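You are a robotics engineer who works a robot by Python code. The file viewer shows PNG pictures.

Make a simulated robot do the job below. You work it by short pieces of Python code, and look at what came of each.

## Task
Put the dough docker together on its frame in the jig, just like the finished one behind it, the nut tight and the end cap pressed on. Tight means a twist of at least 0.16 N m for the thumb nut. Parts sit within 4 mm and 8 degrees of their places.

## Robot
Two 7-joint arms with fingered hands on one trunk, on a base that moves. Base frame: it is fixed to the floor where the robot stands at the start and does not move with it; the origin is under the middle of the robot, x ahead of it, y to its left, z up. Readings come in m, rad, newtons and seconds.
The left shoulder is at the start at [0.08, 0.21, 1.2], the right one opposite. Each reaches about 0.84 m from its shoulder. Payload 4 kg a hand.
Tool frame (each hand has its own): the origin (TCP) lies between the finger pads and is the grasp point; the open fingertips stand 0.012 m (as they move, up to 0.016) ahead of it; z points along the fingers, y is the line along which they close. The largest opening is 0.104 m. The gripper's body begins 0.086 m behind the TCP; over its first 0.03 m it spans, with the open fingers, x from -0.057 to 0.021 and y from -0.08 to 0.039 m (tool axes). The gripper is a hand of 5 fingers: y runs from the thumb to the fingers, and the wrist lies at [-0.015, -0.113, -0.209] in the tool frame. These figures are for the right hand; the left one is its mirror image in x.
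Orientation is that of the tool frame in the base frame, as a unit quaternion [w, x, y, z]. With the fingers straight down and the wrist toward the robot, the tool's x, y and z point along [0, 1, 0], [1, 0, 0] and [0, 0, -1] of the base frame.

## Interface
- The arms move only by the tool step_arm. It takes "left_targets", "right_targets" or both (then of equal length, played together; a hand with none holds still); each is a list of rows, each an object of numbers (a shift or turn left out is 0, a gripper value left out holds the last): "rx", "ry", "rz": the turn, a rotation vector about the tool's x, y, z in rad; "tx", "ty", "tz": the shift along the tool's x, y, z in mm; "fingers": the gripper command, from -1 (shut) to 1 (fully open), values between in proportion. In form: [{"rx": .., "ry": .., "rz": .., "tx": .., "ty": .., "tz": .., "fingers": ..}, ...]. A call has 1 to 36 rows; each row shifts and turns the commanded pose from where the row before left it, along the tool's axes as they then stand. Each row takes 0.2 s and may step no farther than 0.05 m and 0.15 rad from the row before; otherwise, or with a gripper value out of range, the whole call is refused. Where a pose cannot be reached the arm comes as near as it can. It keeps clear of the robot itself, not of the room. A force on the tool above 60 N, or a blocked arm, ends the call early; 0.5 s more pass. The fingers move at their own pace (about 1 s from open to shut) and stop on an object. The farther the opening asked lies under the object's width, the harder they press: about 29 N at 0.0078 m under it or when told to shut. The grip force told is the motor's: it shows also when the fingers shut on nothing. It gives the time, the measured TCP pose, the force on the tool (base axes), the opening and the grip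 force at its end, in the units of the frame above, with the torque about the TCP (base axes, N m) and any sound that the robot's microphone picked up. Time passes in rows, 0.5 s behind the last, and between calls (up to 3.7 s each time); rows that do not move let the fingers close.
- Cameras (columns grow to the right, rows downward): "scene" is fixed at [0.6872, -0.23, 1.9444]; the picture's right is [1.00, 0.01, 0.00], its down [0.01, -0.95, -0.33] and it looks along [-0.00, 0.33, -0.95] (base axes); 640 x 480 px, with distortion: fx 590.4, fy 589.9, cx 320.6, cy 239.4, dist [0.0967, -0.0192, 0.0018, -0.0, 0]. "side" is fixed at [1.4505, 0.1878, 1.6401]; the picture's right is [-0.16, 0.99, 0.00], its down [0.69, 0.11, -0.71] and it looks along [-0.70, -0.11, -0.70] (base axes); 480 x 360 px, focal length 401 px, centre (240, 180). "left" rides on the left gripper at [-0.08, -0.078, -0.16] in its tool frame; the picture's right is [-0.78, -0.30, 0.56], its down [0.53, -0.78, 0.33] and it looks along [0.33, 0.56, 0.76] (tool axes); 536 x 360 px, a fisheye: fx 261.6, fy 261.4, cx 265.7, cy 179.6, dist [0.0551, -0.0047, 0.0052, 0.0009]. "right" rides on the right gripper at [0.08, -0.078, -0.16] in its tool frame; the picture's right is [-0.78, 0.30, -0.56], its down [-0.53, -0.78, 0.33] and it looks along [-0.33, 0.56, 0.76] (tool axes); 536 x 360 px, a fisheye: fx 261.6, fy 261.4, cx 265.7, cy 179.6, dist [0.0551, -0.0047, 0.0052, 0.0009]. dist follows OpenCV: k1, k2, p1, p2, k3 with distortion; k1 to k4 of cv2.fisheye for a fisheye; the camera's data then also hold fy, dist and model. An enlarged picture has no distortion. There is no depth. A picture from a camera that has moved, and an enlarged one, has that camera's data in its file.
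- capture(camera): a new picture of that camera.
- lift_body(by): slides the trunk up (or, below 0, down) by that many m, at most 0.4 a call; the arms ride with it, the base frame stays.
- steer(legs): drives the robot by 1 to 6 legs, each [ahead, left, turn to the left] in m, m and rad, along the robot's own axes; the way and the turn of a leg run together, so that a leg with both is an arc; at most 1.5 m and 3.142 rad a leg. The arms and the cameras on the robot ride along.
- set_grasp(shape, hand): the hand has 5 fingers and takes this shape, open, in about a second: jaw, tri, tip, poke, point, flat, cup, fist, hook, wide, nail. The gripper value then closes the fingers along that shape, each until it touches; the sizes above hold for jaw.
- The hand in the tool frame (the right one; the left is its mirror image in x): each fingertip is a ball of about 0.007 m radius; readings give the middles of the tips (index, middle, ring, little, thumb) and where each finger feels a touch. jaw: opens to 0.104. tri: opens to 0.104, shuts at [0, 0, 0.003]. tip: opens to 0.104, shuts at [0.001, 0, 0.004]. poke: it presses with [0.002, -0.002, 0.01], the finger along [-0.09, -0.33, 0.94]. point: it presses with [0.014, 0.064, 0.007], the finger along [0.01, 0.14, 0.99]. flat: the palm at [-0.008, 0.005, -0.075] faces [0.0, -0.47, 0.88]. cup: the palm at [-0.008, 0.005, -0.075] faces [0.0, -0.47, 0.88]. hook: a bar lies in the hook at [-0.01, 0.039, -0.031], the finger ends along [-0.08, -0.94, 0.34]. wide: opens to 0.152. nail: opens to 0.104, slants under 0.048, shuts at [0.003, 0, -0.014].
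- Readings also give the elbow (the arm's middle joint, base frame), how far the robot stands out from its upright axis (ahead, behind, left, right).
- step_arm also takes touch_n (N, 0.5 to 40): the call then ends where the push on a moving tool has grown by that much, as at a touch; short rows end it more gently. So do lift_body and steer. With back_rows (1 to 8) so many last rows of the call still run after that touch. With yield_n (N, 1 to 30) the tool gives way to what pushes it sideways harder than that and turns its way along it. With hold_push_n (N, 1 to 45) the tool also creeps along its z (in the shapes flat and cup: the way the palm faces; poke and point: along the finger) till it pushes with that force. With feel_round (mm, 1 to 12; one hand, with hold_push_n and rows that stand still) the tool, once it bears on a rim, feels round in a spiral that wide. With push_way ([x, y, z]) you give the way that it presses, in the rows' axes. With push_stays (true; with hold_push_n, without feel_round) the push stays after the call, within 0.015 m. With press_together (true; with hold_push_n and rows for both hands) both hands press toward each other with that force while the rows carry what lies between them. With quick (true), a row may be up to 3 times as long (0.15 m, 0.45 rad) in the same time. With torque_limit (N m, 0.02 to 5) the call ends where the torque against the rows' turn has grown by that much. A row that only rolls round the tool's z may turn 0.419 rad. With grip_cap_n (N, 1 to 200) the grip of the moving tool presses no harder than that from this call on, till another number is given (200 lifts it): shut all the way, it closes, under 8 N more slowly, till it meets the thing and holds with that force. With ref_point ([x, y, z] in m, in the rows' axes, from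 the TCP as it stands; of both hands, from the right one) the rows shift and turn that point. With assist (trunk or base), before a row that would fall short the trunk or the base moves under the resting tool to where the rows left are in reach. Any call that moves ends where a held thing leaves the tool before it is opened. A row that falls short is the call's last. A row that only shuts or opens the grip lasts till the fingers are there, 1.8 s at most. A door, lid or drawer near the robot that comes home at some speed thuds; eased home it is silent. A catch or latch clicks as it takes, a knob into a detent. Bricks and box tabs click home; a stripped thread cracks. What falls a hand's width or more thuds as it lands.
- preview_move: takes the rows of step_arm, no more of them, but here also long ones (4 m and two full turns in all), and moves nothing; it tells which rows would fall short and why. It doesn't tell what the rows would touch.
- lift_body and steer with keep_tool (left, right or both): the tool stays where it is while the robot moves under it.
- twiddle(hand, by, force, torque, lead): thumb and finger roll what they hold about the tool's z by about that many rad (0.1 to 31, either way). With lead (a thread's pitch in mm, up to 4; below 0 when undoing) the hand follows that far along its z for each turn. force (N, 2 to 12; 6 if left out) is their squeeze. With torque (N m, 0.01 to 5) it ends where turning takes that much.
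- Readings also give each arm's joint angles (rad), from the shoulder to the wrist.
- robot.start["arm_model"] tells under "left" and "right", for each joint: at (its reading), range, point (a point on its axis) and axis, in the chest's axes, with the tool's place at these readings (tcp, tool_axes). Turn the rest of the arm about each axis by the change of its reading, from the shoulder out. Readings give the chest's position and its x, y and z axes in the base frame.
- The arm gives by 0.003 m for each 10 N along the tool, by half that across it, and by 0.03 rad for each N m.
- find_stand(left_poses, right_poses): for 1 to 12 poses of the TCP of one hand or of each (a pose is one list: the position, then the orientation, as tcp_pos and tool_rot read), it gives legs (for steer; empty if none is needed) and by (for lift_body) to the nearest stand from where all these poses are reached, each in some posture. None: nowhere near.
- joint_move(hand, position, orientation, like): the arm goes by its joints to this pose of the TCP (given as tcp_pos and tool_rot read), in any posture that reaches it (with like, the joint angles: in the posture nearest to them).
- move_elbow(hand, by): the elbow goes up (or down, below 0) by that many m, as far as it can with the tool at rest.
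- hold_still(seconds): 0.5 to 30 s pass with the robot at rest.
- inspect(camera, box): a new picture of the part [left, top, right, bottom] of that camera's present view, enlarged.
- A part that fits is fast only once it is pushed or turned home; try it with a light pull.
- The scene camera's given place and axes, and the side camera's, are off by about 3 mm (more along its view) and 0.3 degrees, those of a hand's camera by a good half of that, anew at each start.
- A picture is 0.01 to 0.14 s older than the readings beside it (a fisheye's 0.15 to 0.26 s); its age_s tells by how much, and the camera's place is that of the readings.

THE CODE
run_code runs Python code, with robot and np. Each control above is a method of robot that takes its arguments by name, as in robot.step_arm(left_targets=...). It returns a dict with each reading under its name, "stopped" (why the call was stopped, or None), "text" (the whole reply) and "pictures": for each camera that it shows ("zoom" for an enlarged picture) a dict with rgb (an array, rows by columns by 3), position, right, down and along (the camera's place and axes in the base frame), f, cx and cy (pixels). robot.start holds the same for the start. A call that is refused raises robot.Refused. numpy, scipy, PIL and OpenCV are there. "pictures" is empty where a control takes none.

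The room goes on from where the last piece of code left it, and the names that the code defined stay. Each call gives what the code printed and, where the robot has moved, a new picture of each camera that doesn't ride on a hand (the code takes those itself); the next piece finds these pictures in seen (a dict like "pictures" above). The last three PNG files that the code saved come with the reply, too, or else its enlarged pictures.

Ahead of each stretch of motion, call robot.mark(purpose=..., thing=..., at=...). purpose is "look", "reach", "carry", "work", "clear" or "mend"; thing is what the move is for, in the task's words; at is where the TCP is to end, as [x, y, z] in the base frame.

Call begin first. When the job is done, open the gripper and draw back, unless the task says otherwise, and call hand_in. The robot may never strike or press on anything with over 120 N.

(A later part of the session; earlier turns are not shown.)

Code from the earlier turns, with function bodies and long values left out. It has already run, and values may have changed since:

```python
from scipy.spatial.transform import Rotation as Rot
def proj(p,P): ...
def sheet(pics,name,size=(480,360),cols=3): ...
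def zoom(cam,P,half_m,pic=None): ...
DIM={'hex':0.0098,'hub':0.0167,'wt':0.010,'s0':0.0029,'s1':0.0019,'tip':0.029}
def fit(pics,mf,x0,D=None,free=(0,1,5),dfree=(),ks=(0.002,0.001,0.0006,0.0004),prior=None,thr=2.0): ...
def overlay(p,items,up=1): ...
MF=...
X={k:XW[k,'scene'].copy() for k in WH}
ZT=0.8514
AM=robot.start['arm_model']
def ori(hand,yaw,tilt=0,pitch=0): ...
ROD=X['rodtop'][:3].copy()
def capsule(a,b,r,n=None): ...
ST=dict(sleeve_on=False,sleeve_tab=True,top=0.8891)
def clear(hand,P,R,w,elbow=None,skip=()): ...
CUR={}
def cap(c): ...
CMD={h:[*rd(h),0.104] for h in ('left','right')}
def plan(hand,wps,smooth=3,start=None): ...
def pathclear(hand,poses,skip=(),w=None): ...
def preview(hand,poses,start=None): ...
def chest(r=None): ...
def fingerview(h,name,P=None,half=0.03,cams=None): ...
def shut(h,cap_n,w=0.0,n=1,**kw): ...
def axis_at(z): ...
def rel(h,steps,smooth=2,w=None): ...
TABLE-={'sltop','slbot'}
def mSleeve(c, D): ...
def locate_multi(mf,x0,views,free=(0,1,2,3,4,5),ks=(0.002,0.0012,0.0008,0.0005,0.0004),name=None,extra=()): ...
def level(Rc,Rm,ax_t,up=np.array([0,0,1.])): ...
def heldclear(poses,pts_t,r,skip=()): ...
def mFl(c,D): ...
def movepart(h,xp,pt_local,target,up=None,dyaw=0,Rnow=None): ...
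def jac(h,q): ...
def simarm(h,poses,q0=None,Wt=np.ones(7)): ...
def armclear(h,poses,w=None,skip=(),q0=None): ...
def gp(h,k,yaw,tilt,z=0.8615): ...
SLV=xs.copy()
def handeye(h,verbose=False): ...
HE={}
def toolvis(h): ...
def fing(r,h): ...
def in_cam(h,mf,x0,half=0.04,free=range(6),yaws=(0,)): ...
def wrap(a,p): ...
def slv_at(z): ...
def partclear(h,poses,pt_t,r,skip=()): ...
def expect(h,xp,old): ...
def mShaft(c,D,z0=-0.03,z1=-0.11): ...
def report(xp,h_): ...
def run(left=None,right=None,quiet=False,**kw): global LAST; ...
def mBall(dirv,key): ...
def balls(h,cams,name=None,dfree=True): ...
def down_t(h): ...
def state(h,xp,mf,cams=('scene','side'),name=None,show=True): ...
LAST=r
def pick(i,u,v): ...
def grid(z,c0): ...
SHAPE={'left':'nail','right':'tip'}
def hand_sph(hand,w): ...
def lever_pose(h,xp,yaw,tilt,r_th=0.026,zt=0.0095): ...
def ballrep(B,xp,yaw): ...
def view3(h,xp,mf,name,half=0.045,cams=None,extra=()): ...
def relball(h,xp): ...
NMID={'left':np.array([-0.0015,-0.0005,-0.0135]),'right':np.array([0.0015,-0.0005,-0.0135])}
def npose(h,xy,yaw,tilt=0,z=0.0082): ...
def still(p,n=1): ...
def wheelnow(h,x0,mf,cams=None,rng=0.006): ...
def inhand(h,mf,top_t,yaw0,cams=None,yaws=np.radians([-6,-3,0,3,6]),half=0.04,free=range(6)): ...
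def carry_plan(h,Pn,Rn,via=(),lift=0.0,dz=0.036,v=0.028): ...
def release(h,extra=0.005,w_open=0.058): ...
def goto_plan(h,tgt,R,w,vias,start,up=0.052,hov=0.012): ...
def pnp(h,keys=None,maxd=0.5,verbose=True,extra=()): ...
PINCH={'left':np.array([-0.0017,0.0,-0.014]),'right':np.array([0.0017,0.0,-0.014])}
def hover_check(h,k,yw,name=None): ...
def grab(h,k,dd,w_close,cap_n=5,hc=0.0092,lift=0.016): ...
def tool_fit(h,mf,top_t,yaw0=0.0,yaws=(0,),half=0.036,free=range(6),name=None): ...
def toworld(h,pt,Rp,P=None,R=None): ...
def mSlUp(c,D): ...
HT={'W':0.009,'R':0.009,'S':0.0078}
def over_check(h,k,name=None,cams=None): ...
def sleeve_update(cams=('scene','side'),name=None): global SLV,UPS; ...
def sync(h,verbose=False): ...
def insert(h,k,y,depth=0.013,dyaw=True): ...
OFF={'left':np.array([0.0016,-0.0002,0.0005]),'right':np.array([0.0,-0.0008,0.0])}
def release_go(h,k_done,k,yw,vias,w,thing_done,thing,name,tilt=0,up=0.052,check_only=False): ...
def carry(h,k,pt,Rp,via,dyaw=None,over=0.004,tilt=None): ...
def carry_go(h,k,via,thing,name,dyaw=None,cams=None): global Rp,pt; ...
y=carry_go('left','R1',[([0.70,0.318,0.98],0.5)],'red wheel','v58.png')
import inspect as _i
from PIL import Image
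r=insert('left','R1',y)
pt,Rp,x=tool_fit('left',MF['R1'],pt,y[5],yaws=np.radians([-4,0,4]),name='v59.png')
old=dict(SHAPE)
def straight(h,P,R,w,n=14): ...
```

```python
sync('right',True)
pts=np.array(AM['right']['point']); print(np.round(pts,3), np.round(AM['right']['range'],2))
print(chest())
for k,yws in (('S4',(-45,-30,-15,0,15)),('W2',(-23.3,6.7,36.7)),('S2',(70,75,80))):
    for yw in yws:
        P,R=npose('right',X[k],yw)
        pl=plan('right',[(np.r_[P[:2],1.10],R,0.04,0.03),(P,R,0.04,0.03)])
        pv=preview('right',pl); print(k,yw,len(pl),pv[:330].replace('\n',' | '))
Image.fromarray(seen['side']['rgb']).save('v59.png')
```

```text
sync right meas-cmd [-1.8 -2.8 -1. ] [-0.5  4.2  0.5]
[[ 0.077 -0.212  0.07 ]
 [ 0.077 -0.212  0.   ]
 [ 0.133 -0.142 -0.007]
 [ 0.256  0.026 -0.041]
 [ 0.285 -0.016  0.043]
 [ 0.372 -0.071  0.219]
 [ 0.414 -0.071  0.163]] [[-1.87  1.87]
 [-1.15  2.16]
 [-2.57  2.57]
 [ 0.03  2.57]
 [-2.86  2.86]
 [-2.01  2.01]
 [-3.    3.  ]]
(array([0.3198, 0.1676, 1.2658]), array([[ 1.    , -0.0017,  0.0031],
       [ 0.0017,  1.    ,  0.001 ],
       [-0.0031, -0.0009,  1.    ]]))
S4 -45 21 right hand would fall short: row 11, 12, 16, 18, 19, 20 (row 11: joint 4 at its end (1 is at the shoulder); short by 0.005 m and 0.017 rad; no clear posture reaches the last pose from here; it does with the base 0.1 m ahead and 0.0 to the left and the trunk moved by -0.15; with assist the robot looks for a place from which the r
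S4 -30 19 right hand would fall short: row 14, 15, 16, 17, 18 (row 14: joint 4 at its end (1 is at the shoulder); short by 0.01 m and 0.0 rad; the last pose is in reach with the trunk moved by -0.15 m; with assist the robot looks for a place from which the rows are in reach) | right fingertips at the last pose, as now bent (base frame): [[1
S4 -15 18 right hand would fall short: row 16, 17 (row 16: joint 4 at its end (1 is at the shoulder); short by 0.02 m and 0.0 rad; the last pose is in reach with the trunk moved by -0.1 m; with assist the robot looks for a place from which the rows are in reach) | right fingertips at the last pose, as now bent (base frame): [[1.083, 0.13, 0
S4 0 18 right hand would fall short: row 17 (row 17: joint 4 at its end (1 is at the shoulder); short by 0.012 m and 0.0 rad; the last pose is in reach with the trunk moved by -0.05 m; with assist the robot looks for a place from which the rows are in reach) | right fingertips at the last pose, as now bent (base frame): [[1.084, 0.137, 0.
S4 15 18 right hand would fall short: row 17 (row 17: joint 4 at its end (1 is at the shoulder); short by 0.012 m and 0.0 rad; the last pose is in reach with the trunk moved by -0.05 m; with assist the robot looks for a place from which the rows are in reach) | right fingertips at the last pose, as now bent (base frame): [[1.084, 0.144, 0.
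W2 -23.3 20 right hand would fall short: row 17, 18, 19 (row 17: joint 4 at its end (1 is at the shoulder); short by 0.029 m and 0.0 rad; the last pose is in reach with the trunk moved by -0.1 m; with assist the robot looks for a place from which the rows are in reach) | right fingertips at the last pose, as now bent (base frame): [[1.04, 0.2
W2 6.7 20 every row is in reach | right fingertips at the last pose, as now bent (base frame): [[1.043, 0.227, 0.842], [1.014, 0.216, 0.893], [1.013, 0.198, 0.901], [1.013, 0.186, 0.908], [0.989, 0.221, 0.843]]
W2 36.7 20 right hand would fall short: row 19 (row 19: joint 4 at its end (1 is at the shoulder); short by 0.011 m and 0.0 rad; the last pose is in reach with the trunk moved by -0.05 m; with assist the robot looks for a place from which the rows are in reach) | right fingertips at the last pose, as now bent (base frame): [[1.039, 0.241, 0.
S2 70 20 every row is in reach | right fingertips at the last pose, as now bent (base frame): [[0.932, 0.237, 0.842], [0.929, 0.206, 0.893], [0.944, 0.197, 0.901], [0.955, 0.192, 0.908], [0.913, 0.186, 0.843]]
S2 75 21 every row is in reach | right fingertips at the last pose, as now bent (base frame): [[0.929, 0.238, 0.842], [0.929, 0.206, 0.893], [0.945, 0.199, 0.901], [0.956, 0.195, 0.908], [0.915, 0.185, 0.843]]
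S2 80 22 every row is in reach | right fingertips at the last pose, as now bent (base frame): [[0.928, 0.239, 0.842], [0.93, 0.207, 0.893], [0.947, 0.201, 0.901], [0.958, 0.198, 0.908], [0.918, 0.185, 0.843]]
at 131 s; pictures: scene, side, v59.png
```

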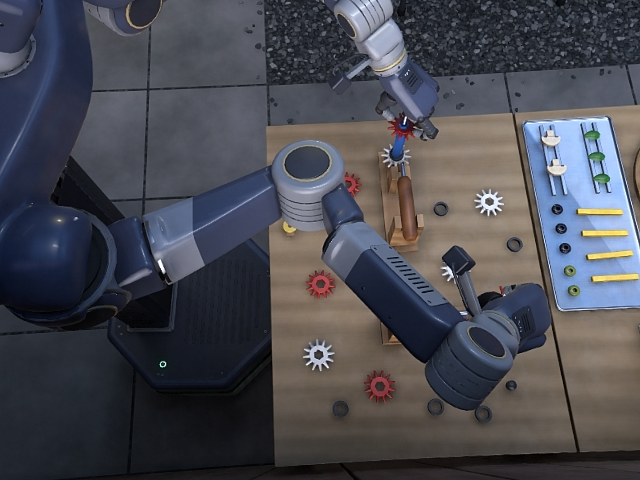

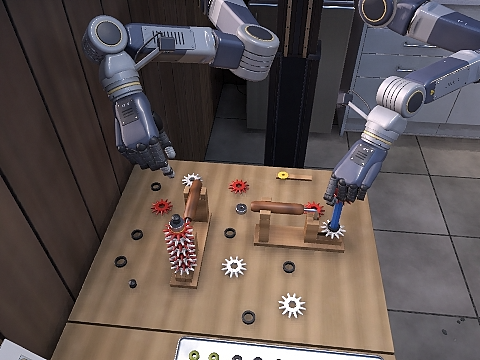

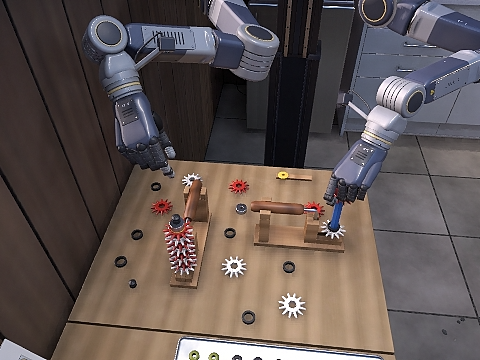

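```python
print('left yaw now',np.degrees(np.arctan2(CMD['left'][1][1,1],CMD['left'][1][0,1])),CMD['left'][0])
SHAPE['right']='nail'
def hs(h,P,R,w): A=hand_sph(h,w); return np.c_[A[:,:3]@R.T+P,A[:,3]]
def dist2(A,B): return (np.linalg.norm(A[:,None,:3]-B[None,:,:3],axis=2)-A[:,None,3]-B[None,:,3]).min()
RH=np.vstack([hs('right',np.r_[ROD[:2],z],ori('right',yw),0.057) for yw in (0,30,60,75) for z in (1.01,1.07)])
def camview(h,P,R,Q):
    C=P+R@HE[h][0]; v=HE[h][1]@R.T@(Q-C); th=np.arccos(v[2]/np.linalg.norm(v)); td=th*(1+0.0551*th**2); d=v[:2]/np.linalg.norm(v[:2])
    A=hs(h,P,R,0.057); A=A[np.linalg.norm(A[:,:3]-C,axis=1)>0.07]; u=(Q-C)/np.linalg.norm(Q-C); t=(A[:,:3]-C)@u; occ=(np.linalg.norm(A[:,:3]-C-np.clip(t,0,np.linalg.norm(Q-C))[:,None]*u,axis=1)-A[:,3]).min()
    return np.array([265.7,179.6])+261.5*td*d,occ,C
res=[]
for yw in (-30,-45,-60,-75):
  for x_ in np.arange(0.76,0.95,0.03):
    for y_ in np.arange(0.42,0.56,0.03):
      for z_ in (0.93,0.96,0.99,1.02):
        P=np.array([x_,y_,z_]); R=ori('left',yw)
        vs=[camview('left',P,R,np.r_[ROD[:2],z]) for z in (0.92,1.03,1.065)]
        m=min(min(u[0],536-u[0],u[1],360-u[1]) for u,_,_ in vs); d=dist2(hs('left',P,R,0.057),RH)
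        if m>25 and d>0.04 and min(v[1] for v in vs)>0.01: res.append((round(np.linalg.norm(vs[1][2]-np.r_[ROD[:2],1.03]),3),yw,np.round(P,2).tolist(),round(m),round(d,3),np.round(vs[1][2],2).tolist()))
for a in sorted(res,key=lambda a:a[0])[:14]: print(a)
print()
for yw in (-30,-45,-60,-75): print([a for a in sorted(res,key=lambda a:a[0]) if a[1]==yw][:3])
SHAPE['right']='tip'
Image.fromarray(seen['side']['rgb']).save('v59.png')
```

```text
left yaw now -34.98452945788215 [0.8303 0.3064 1.005 ]
(np.float64(0.227), -75, [0.91, 0.42, 1.02], 33, np.float64(0.041), [0.81, 0.47, 1.18])
(np.float64(0.236), -60, [0.76, 0.42, 0.93], 33, np.float64(0.055), [0.65, 0.45, 1.09])
(np.float64(0.245), -60, [0.85, 0.45, 1.02], 34, np.float64(0.041), [0.74, 0.48, 1.18])
(np.float64(0.246), -60, [0.76, 0.42, 0.96], 54, np.float64(0.05), [0.65, 0.45, 1.12])
(np.float64(0.254), -75, [0.88, 0.45, 1.02], 32, np.float64(0.046), [0.78, 0.5, 1.18])
(np.float64(0.257), -60, [0.79, 0.45, 0.99], 37, np.float64(0.044), [0.68, 0.48, 1.15])
(np.float64(0.258), -45, [0.79, 0.45, 1.02], 38, np.float64(0.044), [0.68, 0.45, 1.18])
(np.float64(0.259), -75, [0.79, 0.45, 0.96], 45, np.float64(0.055), [0.69, 0.5, 1.12])
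(np.float64(0.26), -30, [0.76, 0.45, 1.02], 25, np.float64(0.044), [0.65, 0.42, 1.18])
(np.float64(0.264), -60, [0.76, 0.45, 0.96], 30, np.float64(0.069), [0.65, 0.48, 1.12])
(np.float64(0.271), -75, [0.79, 0.45, 0.99], 64, np.float64(0.048), [0.69, 0.5, 1.15])
(np.float64(0.273), -60, [0.79, 0.45, 1.02], 57, np.float64(0.042), [0.68, 0.48, 1.18])
(np.float64(0.276), -45, [0.76, 0.45, 1.02], 44, np.float64(0.045), [0.65, 0.45, 1.18])
(np.float64(0.276), -60, [0.76, 0.45, 0.99], 50, np.float64(0.062), [0.65, 0.48, 1.15])

[(np.float64(0.26), -30, [0.76, 0.45, 1.02], 25, np.float64(0.044), [0.65, 0.42, 1.18])]
[(np.float64(0.258), -45, [0.79, 0.45, 1.02], 38, np.float64(0.044), [0.68, 0.45, 1.18]), (np.float64(0.276), -45, [0.76, 0.45, 1.02], 44, np.float64(0.045), [0.65, 0.45, 1.18])]
[(np.float64(0.236), -60, [0.76, 0.42, 0.93], 33, np.float64(0.055), [0.65, 0.45, 1.09]), (np.float64(0.245), -60, [0.85, 0.45, 1.02], 34, np.float64(0.041), [0.74, 0.48, 1.18]), (np.float64(0.246), -60, [0.76, 0.42, 0.96], 54, np.float64(0.05), [0.65, 0.45, 1.12])]
[(np.float64(0.227), -75, [0.91, 0.42, 1.02], 33, np.float64(0.041), [0.81, 0.47, 1.18]), (np.float64(0.254), -75, [0.88, 0.45, 1.02], 32, np.float64(0.046), [0.78, 0.5, 1.18]), (np.float64(0.259), -75, [0.79, 0.45, 0.96], 45, np.float64(0.055), [0.69, 0.5, 1.12])]
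at 131 s; pictures: v59.png
```

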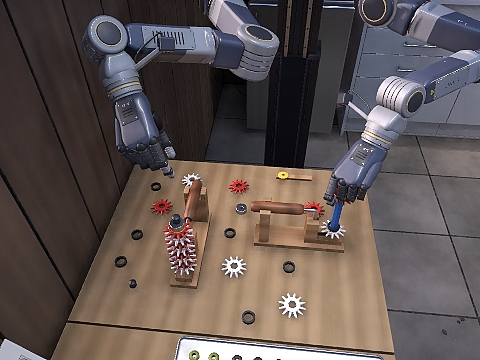

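```python
h='left'; sync(h); P,R,w0=CMD[h]
rl=[(P,R,0.057)]
PARK=np.array([0.87,0.47,1.08])
pl=plan(h,[(P+[0,0,0.052],None,None,0.02),(P+[0.003,0.02,0.072],None,None,0.03),(PARK,ori(h,-75),None,0.032)],start=rl[-1])
far=[p for p in pl if np.hypot(*(p[0]-P)[:2])>0.004]
pc=pathclear(h,far); ac=armclear(h,pl); pv=preview(h,rl+pl); print(len(pl),pc,ac,pv[:150])
if pc[0]>3 and ac[0][0]>10 and pv.startswith('every'):
    robot.mark(purpose='clear',thing='red wheel',at=list(map(float,PARK)))
    r=run(left=rl,quiet=True); print(r['text'][-300:])
    r=run(left=pl)
    ST['top']=0.9206
    cap('left'); cap('side'); cap('scene')
    zs=[zoom(c,np.r_[ROD[:2],0.93],0.05) for c in ('scene','side')]
    sheet(zs+[CUR['left']],'v60.png',size=(536,400),cols=3)
```

```text
12 (np.float64(25.0), 'rod', 0, 9) ((150, 'rod', 0), 'err', np.float64(0.0), 'elbow', array([0.56, 0.62, 1.23]), 'q', array([ 0.91,  1.48, -1.3 ,  1.02,  1.95, -1.52, -1.2 ])) every row is in reach
left fingertips at the last pose, as now bent (base frame): [[0.875, 0.443, 1.094], [0.877, 0.476, 1.137], [0.892, 0.482, 1.144]
 turn about the tool's z of: [2.967, -2.793]
trunk travel left (down, up): [-0.642, 0.198]
robot x, y, heading: [0.318, 0.1674, 0.004]
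stands out: [0.659, 0.27, 0.525, 0.378]
chest position: [0.3198, 0.1672, 1.2658]
chest axes: [[1.0, 0.0015, -0.0031], [-0.0015, 1.0, -0.0006], [0.0031, 0.0006, 1.0]]
t=134.8 stopped=None
 left: P=[0.8696 0.4692 1.0804] P-cmd=[-0.4 -0.8  0.4] rot-cmd=[-2.  -0.3 -1.2] F=[-0.2, -0.1, -0.6] w=0.0571 grip=0.1 elbow=[0.5598, 0.6234, 1.2357]
at 135 s; pictures: scene, side, v60.png
```

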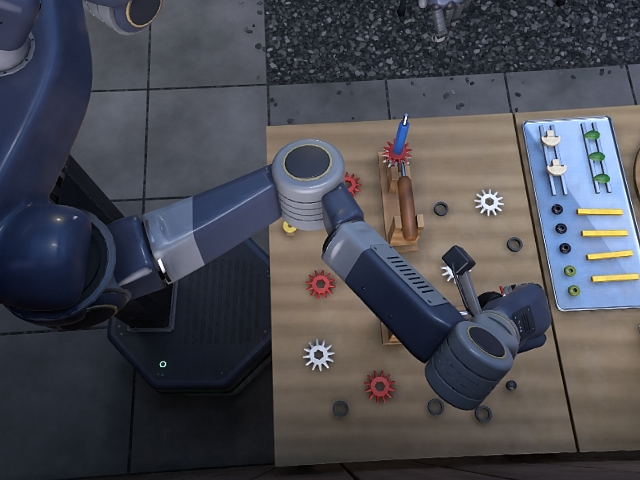

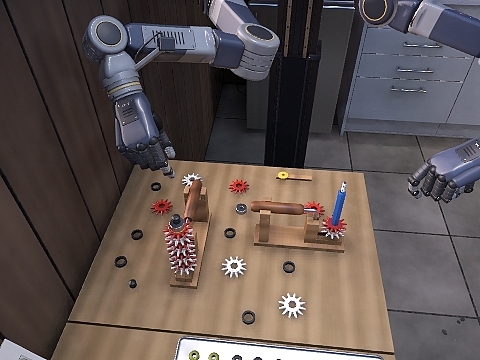

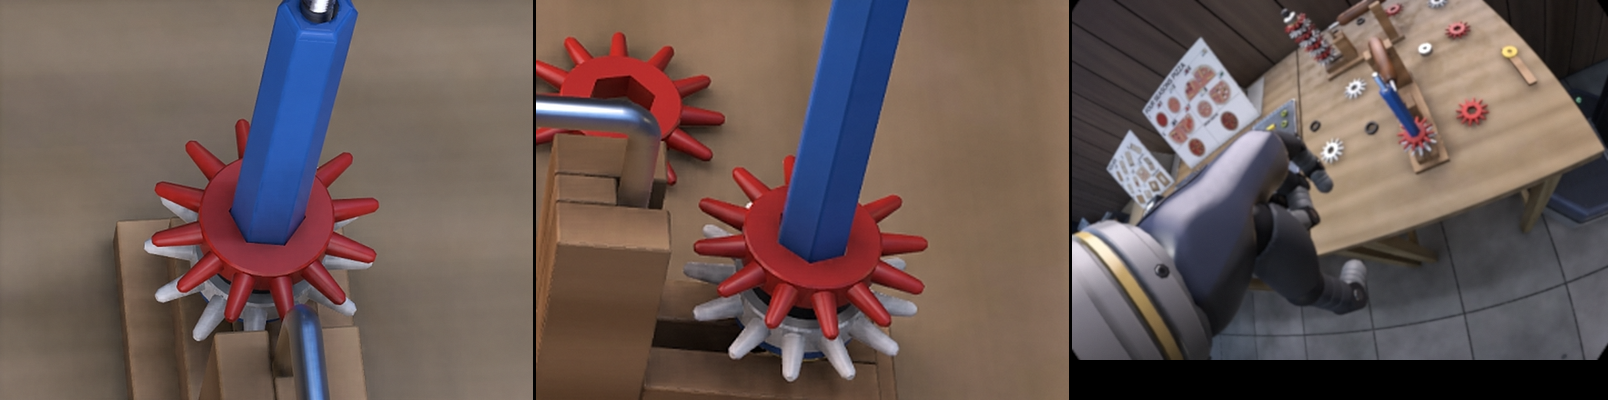

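```python
def seat(k,z,cams=('scene','side')):
    x0=np.r_[slv_at(z),0,0,SLV[5]]
    zs=[zoom(c,x0[:3],0.04,CUR[c] if c in('left','right') else None) for c in cams]
    best=None
    for dz in (0,0.002,-0.002,0.005):
        x,_,q,_=fit(zs,MF[k],x0+[0,0,dz,0,0,0],free=(0,1,2,5) if k[0] in 'WR' else (0,1,2),ks=(0.0015,0.0008,0.0005,0.0004)); s=sum(a[0] for a in q)
        if best is None or s>best[0]: best=(s,x,q)
    s,x,q=best; print('  seat',k,'top z',round(x[2],4),'expected',z,'off',np.round((x[:2]-x0[:2])*1000,1),'yaw',round(np.degrees(x[5]),1),q); return x,zs
x,zs=seat('R1',0.9206)
h='right'; SHAPE[h]='nail'; sync(h,True)
tgt,Rt=npose(h,X['S4'],8); tgt=tgt-OFF[h]
P,R,w0=CMD[h]; Rmid=Rot.from_rotvec(Rot.from_matrix(Rt@R.T).as_rotvec()*0.7).as_matrix()@R
pl=plan(h,[(np.array([1.02,0.105,1.10]),Rmid,0.038,0.032),(tgt+[0,0,0.165],Rt,0.038,0.03),(tgt+[0,0,0.115],Rt,0.038,0.025)],start=(P,R,0.104))
pc=pathclear(h,pl); ac=armclear(h,pl); pv=preview(h,pl); print(len(pl),pc,ac,pv[:200], w0)
sheet([overlay(z,[(MF['R1'],x,DIM)]) for z in zs],'v60.png',size=(480,400),cols=2)
```

```text
seat R1 top z 0.9224 expected 0.9206 off [0.1 0.1] yaw 55.2 [(108, 144, 0.065), (99, 144, 0.058)]
  sync right meas-cmd [-1.7 -2.8 -1.1] [-0.5  4.2  0.5]
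13 (np.float64(54.6), 'model', 1, 13) ((64, 'wall', 0), 'err', np.float64(0.0), 'elbow', array([0.65, 0.1 , 1.18]), 'q', array([-0.45,  1.29,  1.05,  0.41, -0.95, -0.87, -0.06])) every row is in reach
right fingertips at the last pose, as now bent (base frame): [[1.084, 0.141, 0.957], [1.055, 0.129, 1.008], [1.054, 0.112, 1.016], [1.055, 0.1, 1.023], [1.03, 0.134, 0.958]] 0.04000000000000001
at 135 s; pictures: scene, side, v60.png
```

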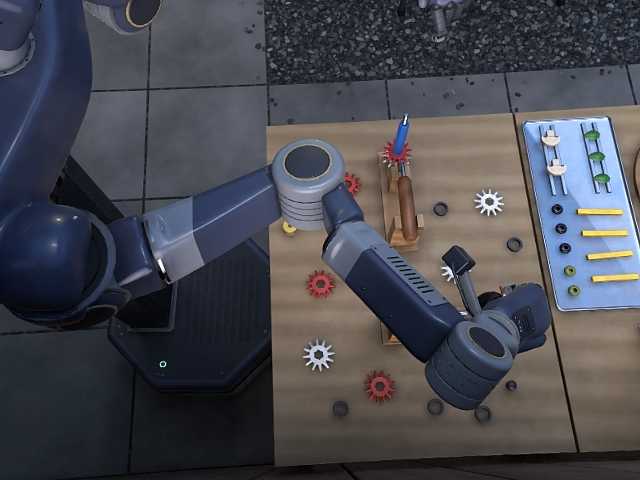

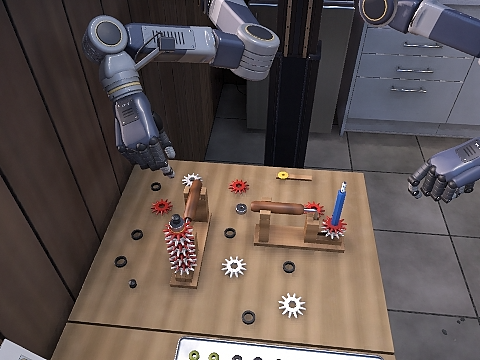

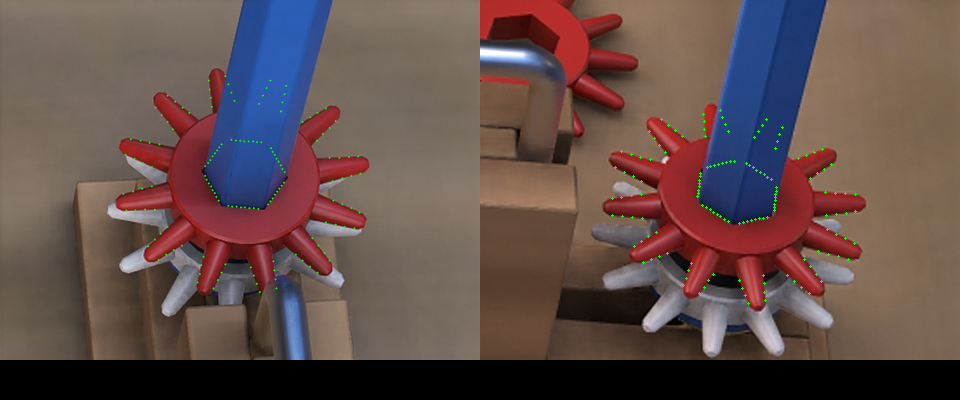

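```python
ST['top']=0.9224
robot.mark(purpose='reach',thing='spacer',at=list(map(float,tgt)))
LAST=robot.set_grasp(shape='nail',hand='right'); CMD[h][2]=0.104; sync(h,True)
pl=plan(h,[(np.array([1.02,0.105,1.10]),Rmid,0.038,0.032),(tgt+[0,0,0.165],Rt,0.038,0.03),(tgt+[0,0,0.118],Rt,0.038,0.025)])
r=run(right=pl)
if not r['stopped']:
    print(r['chest position'])
    LAST=r=robot.lift_body(by=-0.08); print(r['stopped'],r['chest position'],r['right_tcp_pos'],r['left_tcp_pos'],r['right_elbow'] if 'right_elbow' in r else '')
    sync('right',True); sync('left',True); print(CMD['right'][0]-tgt)
    dd=hover_check(h,'S4',8,'v61.png'); print(dd, np.round((toolvis(h)[0]-CMD[h][0])*1000,1))
```

```text
sync right meas-cmd [-1.9 -2.7 -0.8] [-0.6  4.1  0.7]
t=138.9 stopped=None
 right: P=[1.0569 0.1366 0.9648] P-cmd=[-0.8 -1.2  0.7] rot-cmd=[ 2.6  3.  -0.8] F=[-0.5, -0.1, -0.7] w=0.0375 grip=0.1 elbow=[0.6446, 0.101, 1.1733]
[0.3198, 0.1679, 1.2656]
None [0.3201, 0.1687, 1.1863] [1.0557, 0.1354, 0.8854] [0.8696, 0.47, 1.0018] [0.6428, 0.1022, 1.0956]
  sync right meas-cmd [-1.2 -2.2  0.6] [ 2.8  0.5 -1. ]
  sync left meas-cmd [0.2 0.3 0.9] [-2.5 -4.1 -1. ]
[-0.0009 -0.0002  0.0387]
 pnp right [ 0.1 -1.3 -0.9  2.7  0.1 -0.3] sd [1.6 1.1 1.3 0.2 0.4 0.1] S2:0.04 W2:0.04 S4:0.04
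 hover S4 along/across/height vis [-1.4 -1.2 48.8] reading [-1.7 -1.1 48. ] yaw err -0.2
[ 0.0012  0.0014 -0.0488] [-0.9 -2.3  1.4]
at 140 s; pictures: scene, side, v61.png
```

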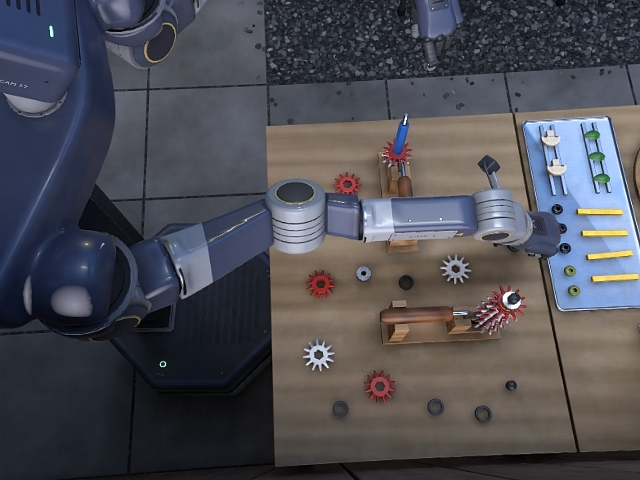

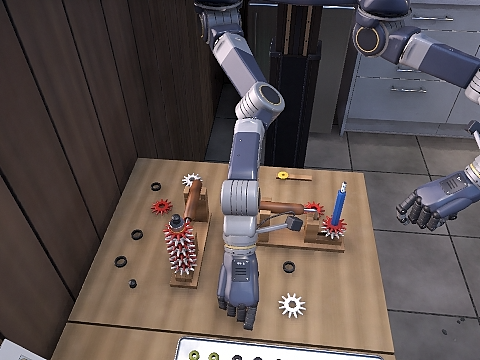

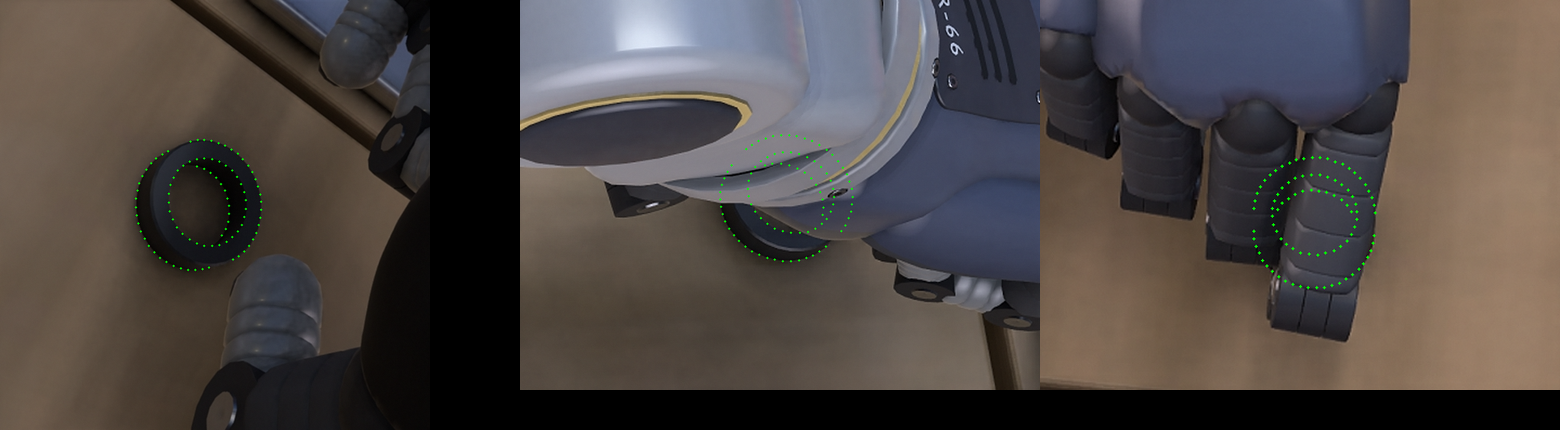

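```python
cap('scene'); cap('side')
zs=[]
for c in ('right','scene','side'):
    z=zoom(c,np.array([1.11,0.17,ZT]),0.06,CUR[c] if c=='right' else None)
    im=z['rgb'].copy()
    import cv2
    for x_,col in ((1.10,(255,0,0)),(1.11,(0,255,0)),(1.12,(0,128,255)),(1.13,(255,255,0))):
        for y_ in np.arange(0.10,0.24,0.01):
            for zz in (0,):
                u=proj(z,np.array([x_,y_,ZT+zz]))[0]; cv2.circle(im,(int(u[0]),int(u[1])),2,col,-1)
    z['rgb']=im; zs.append(z)
sheet(zs,'v61.png',size=(520,440),cols=3)
```

```text
at 140 s; pictures: v61.png
```

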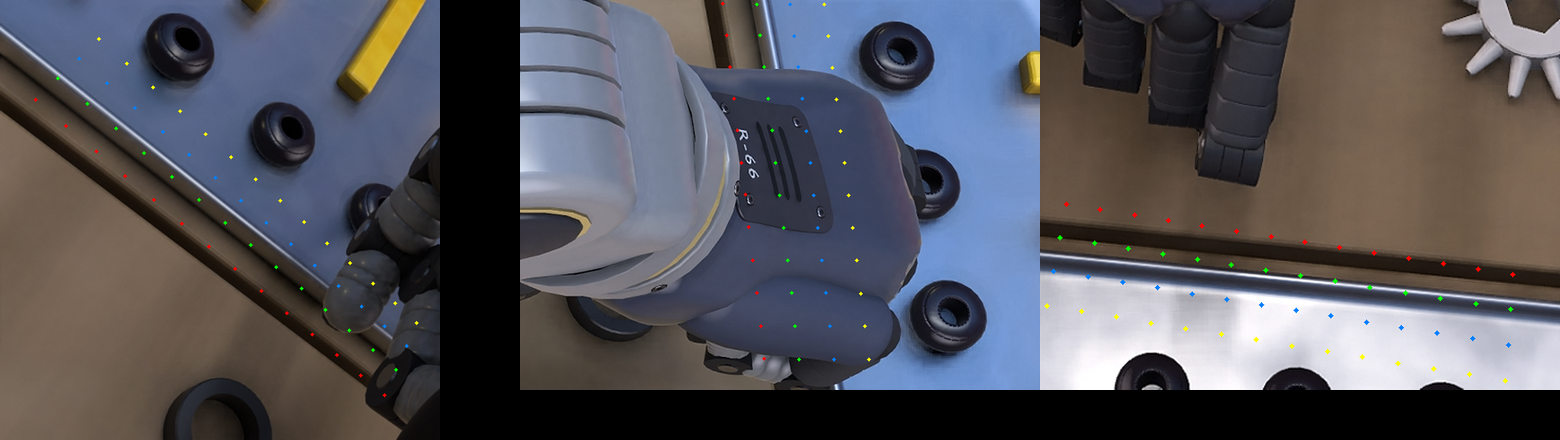

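```python
P,R,w=CMD[h]; lat=np.r_[dd[:2],0]
r=run(right=still([(P+lat*a-[0,0,0.0275*b],R,w) for a,b in ((0.5,0.4),(1,0.8),(1,1))],2),quiet=True)
dd=hover_check(h,'S4',8,'v61.png'); print(np.round((toolvis(h)[0]-CMD[h][0])*1000,1))
if np.hypot(*dd[:2])<0.003:
    r=grab(h,'S4',dd,0.012,hc=0.006)
    pt,Rp,x=tool_fit(h,MF['S4'],[0.002,0.0005,-0.015],0,free=(0,1,2,3,4),half=0.028,name='v62.png')
    sleeve_update()
```

```text
pnp right [ 1.8 -1.6 -1.4  1.9  0.9 -1.7] sd [1.6 1.  1.2 0.2 0.3 0.1] W2:0.03 S2:0.04 S4:0.07
 hover S4 along/across/height vis [-0.2  0.8 21.5] reading [ 1.4  0.9 18.2] yaw err -0.1
[-1.2 -1.5  1.6]
  pressed 0 [0.4, -0.4, 3.4] [1.059, 0.1378, 0.8437] [[5.0, 23.0, -6.0], None]
  shut 0 0.0226 5.3 [[3.1, 17.7, -14.1], [3.7, -19.8, -15.5]]
  lifted 0.0235 3.0 [[2.0, 17.9, -13.0], [1.7, -21.7, -15.6]] [[4.0, 14.0, -14.0], [2.0, -15.0, -15.0]]
  in hand: top [  2.9   0.6 -14. ] axis [ 0.009  0.028 -1.   ] [(67, 92, 0.056)]
  sleeve top [-0.53 -0.77] yaw 53.0 tilt [ 0.33 -0.27] [(81, 84, 0.048), (47, 84, 0.041)] rod [-1.07 -0.22] [(24, 24, 0.038), (18, 24, 0.076)]
at 147 s; pictures: scene, side, v61.png, v62.png
```

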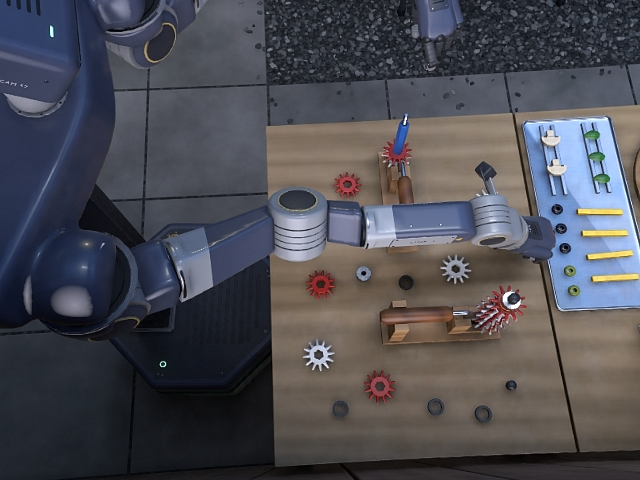

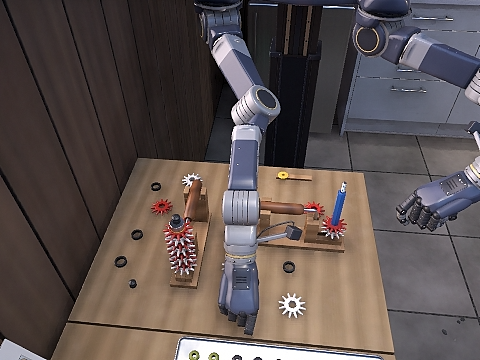

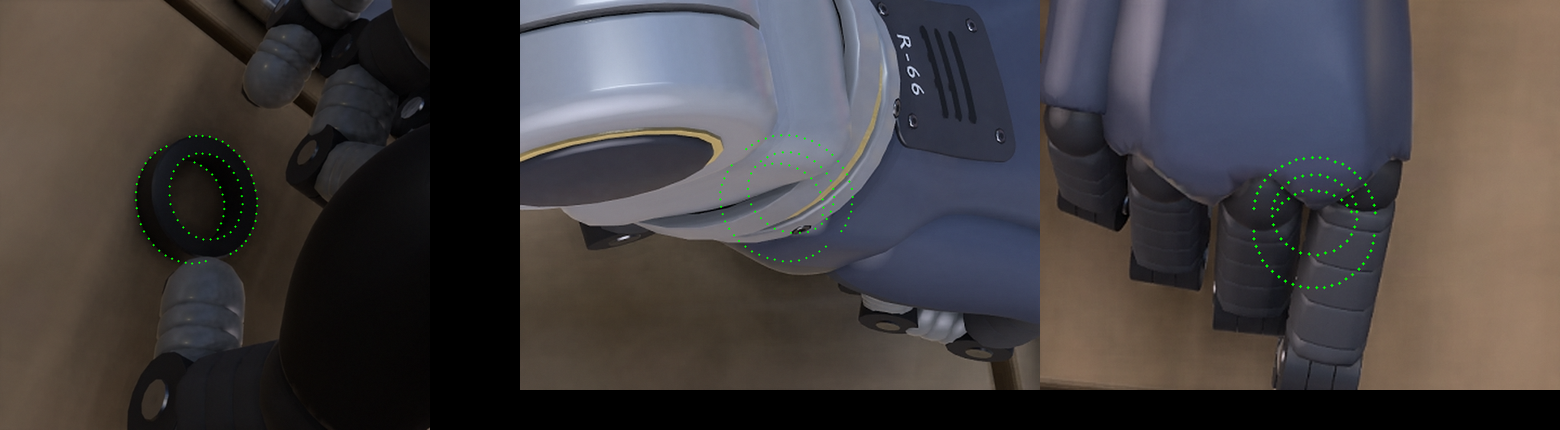

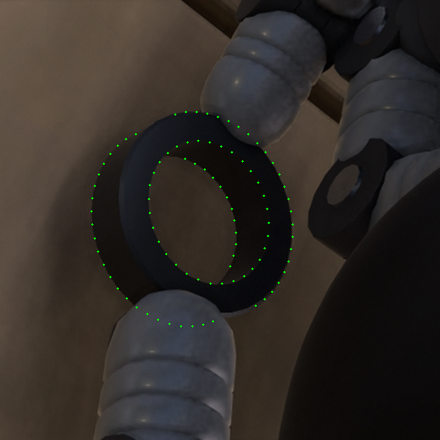

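```python
handeye('right',True)
def ltrr(pl,h='right'):
    o='left' if h=='right' else 'right'; Po,Ro,wo=CMD[o]; B=hs(o,Po,Ro,wo)
    B=np.vstack([B,capsule(Ro@[0.015 if o=='left' else -0.015,-0.1135,-0.2093]+Po,np.array(LAST[o+'_elbow']),0.05)])
    return round(min(dist2(hs(h,P,R,w),B) for P,R,w in pl)*1000)
for dy in (0,12,22):
    pl,Pn,ok=carry(h,'S4',pt,Rp,[([1.035,0.155,0.94],0.15),([0.965,0.21,1.05],0.55)],dy); print(ok,ltrr(pl),np.round(Pn,4))
Image.fromarray(seen['side']['rgb']).save('v59.png')
```

```text
right [-0.59 -0.49 -0.06  0.5  -1.   -0.38 -0.71 -0.79 -0.09 -0.34  0.29 -1.17]
[[ 0.2  0.1 -0.1  0.3 -0.2 -0.1]
 [-0.2 -0.1  0.1 -0.3  0.1  0. ]]
  carry 25 turn 0.0 yaw there 8 (np.float64(19.7), 'rod', 16, 17) (18.3, 'rod', 16) ((52, 'jig', 0), 'err', np.float64(0.0), 'elbow', array([0.46, 0.23, 1.08]), 'q', array([-1.28,  1.25,  0.92,  1.31, -1.08, -1.42,  0.07])) every row is in reach
True 93 [0.8307 0.3014 1.023 ]
  carry 25 turn 12.0 yaw there 20 (np.float64(20.4), 'rod', 16, 17) (18.3, 'rod', 16) ((52, 'jig', 0), 'err', np.float64(0.0), 'elbow', array([0.47, 0.23, 1.09]), 'q', array([-1.26,  1.27,  0.96,  1.35, -0.95, -1.42, -0.19])) every row is in reach
True 84 [0.8314 0.3015 1.023 ]
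  carry 25 turn 22.0 yaw there 30 (np.float64(21.0), 'rod', 16, 17) (18.3, 'rod', 16) ((52, 'jig', 0), 'err', np.float64(0.0), 'elbow', array([0.48, 0.23, 1.09]), 'q', array([-1.23,  1.28,  1.  ,  1.36, -0.85, -1.44, -0.41])) every row is in reach
True 78 [0.832  0.3017 1.023 ]
at 147 s; pictures: scene, side, v59.png
```

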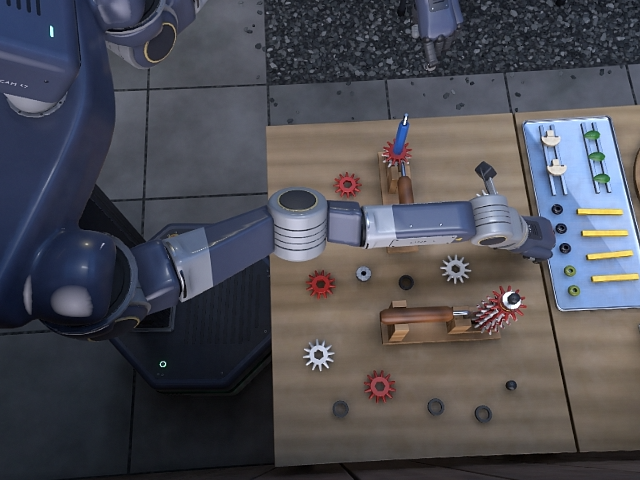

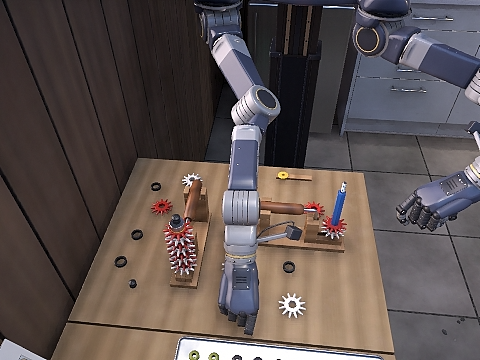

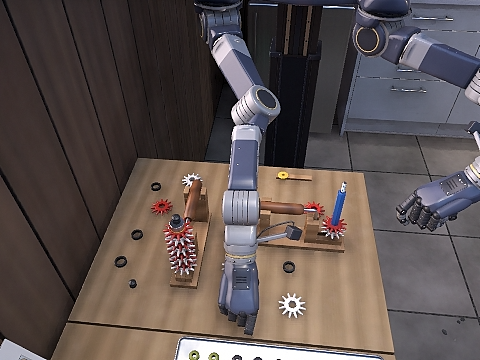

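```python
OFF['right']=np.array([-0.0007,-0.0012,0.0008])
def over_check(h,k,name=None,cams=None):
    o='left' if h=='right' else 'right'
    pnp(h,extra=['rodflat']); mf=MF[k]
    if cams and o in cams: pnp(o,extra=['rodflat'])
    xe=toworld(h,pt,Rp,*toolvis(h))
    p2,R2,x=tool_fit(h,mf,pt,xe[5],yaws=np.radians([-4,0,4]) if k[0] in 'WR' else (0,),free=range(6) if k[0] in 'WR' else (0,1,2,3,4),half=0.036 if k[0] in 'WR' else 0.026)
    report(x,HT[k[0]])
    zs=[zoom(c,x[:3],0.036 if k[0] in 'WR' else 0.026,CUR[c] if c in('left','right') else None) for c in (cams or (h,'scene'))]
    y,_,q,_=fit(zs,mf,x,free=(0,1,2),ks=(0.0012,0.0008,0.0005,0.0004)); print('  stereo',q,end=''); report(y,HT[k[0]])
    if name: sheet([overlay(z,[(mf,y,DIM),(mSlUp,SLV,DIM),(MF['rodflat'],X['rodflat'],DIM)]) for z in zs],name,size=(520,430),cols=3)
    return x,y,p2,R2
y=carry_go(h,'S4',[([1.035,0.155,0.94],0.15),([0.965,0.21,1.05],0.55)],'spacer','v63.png',dyaw=0,cams=('right','left'))
print(LAST['right_elbow'],LAST['right_joint angles'],LAST['chest position'])
```

```text
carry 25 turn 0.0 yaw there 8 (np.float64(18.7), 'rod', 16, 17) (17.5, 'rod', 16) ((52, 'jig', 0), 'err', np.float64(0.0), 'elbow', array([0.46, 0.23, 1.08]), 'q', array([-1.28,  1.25,  0.92,  1.3 , -1.08, -1.42,  0.07])) every row is in reach
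  there 0.021 5.0 [-0.6, -0.3, 0.1]
 pnp right [ 1.  -2.   0.   0.6  1.6 -1.6] sd [1.4 1.6 0.7 0.3 0.2 0.7] rodflat:0.02 R2:0.04
 pnp left [-0.1 -0.5  3.6 -0.7  0.5  1.1] sd [0.4 0.3 0.3 0.2 0.2 0.1] rodflat:0.06 R2:0.05 S2:0.07 wa2:0.06 W2:0.10
  in hand: top [  5.    0.6 -14. ] axis [ 0.059  0.001 -0.998] [(66, 92, 0.063)]
 bottom off axis mm [-0.86  0.04] over sleeve top 4.4 over collar 140.6 yaw err 7.1 tilt [-3.4 -0.1]
  stereo [(66, 92, 0.073), (72, 92, 0.082)] bottom off axis mm [-0.89  0.05] over sleeve top 4.5 over collar 140.7 yaw err 7.1 tilt [-3.4 -0.1]
  vis-cmd [-1.7 -2.3  1.3]
[0.4618, 0.2316, 1.0799] [-1.276, 1.25, 0.915, 1.316, -1.072, -1.428, 0.066] [0.3183, 0.1676, 1.1864]
at 152 s; pictures: scene, side, v63.png
```

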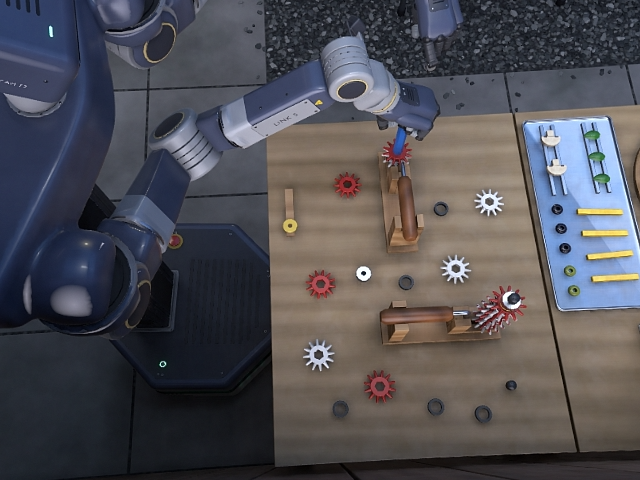

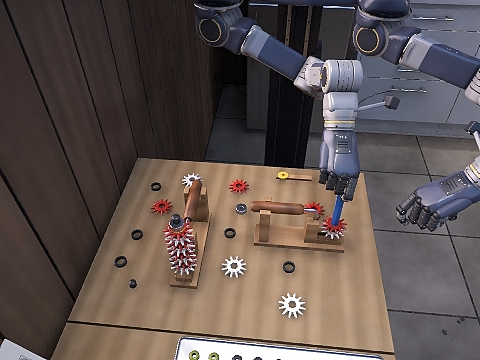

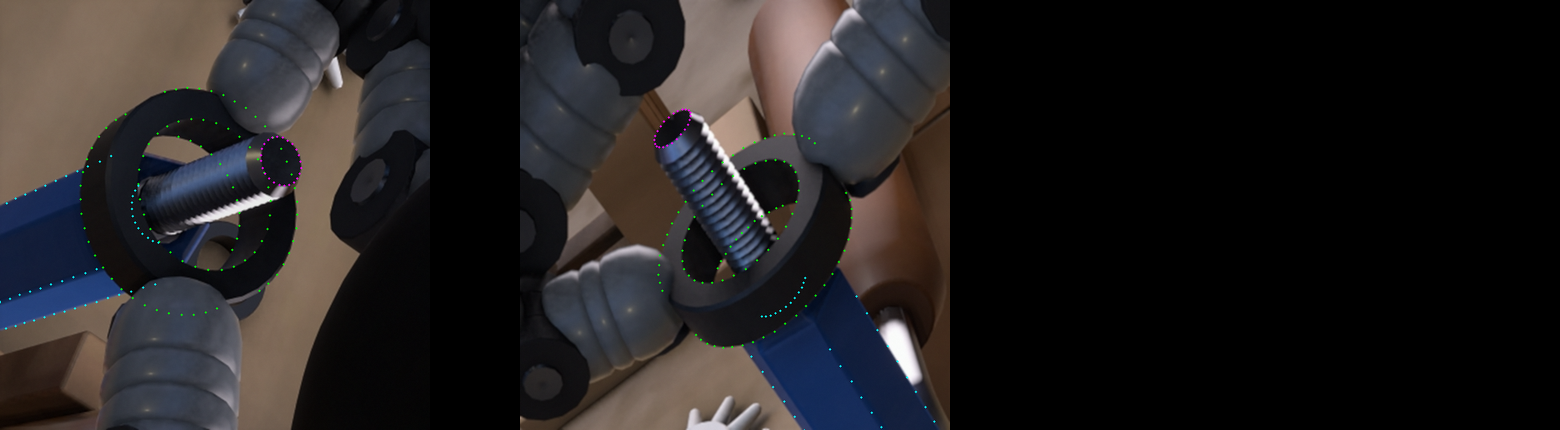

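```python
r=insert(h,'S4',y)
pt,Rp,x=tool_fit(h,MF['S4'],pt,0,free=(0,1,2,3,4),half=0.028)
cap('left'); sheet([zoom(c,SLV[:3],0.03,CUR[c]) for c in ('right','left')],'v64.png',size=(520,430),cols=2)
print(X['W2'],np.degrees(X['W2'][5]))
dd=release_go(h,'S4','W2',6.7,[([0.90,0.28,1.06],0.3)],0.05,'spacer','white wheel','v65.png',check_only=True)
```

```text
inserted None [0.9, 1.0, -0.7] 0.021 4.8
  in hand: top [  4.6   1.1 -13. ] axis [ 0.059 -0.004 -0.998] [(59, 92, 0.05)]
[1.0159 0.2256 0.8604 0.     0.     0.3786] 21.69341109018677
  goto W2 19 (np.float64(12.7), 'rod', 0, 16) at grasp (np.float64(0.05080311967961057), 'jig') ((44, 'jig', 16), 'err', np.float64(0.0), 'elbow', array([0.61, 0.13, 1.08]), 'q', array([-0.62,  1.23,  0.98,  0.42, -1.02, -0.85,  0.21])) every row is in reach
at 154 s; pictures: scene, side, v64.png
```

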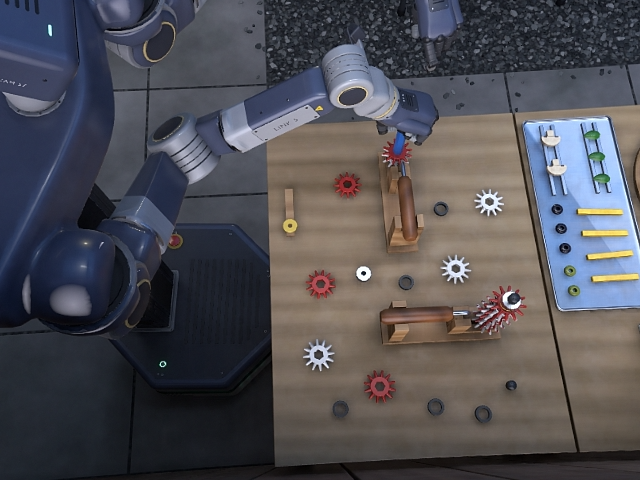

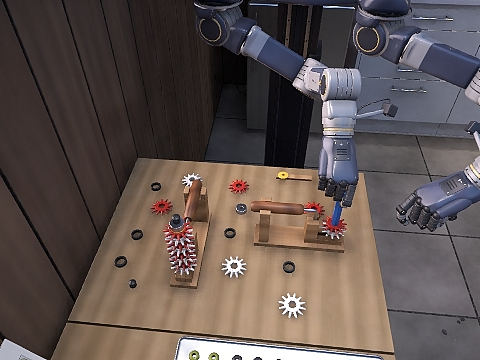

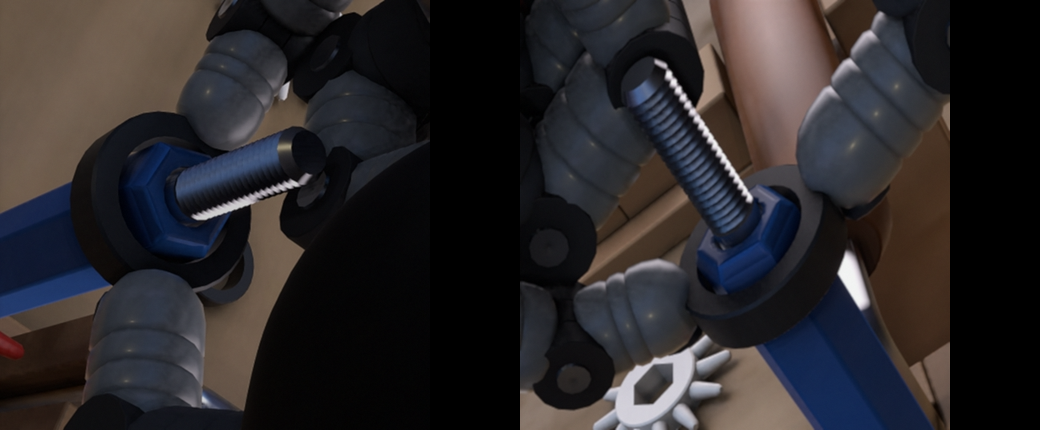

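```python
dd=release_go(h,'S4','W2',6.7,[([0.90,0.28,1.06],0.3)],0.05,'spacer','white wheel','v65.png')
ST['top']=0.9304; print(dd,np.round((toolvis(h)[0]-CMD[h][0])*1000,1))
```

```text
goto W2 19 (np.float64(12.7), 'rod', 0, 16) at grasp (np.float64(0.05080311967961057), 'jig') ((44, 'jig', 16), 'err', np.float64(0.0), 'elbow', array([0.61, 0.13, 1.08]), 'q', array([-0.62,  1.23,  0.98,  0.42, -1.02, -0.85,  0.21])) every row is in reach
 pnp right [ 1.4 -2.1 -0.8  1.5  1.2 -1.7] sd [2.1 2.1 1.6 0.4 0.4 0.8] W2:0.06
 hover W2 along/across/height vis [ 1.2 -0.  20.5] reading [ 1.9  1.3 19.5] yaw err -0.3
[-0.0012 -0.0001 -0.0205] [ 0.  -1.4  0.6]
at 160 s; pictures: scene, side, v65.png
```

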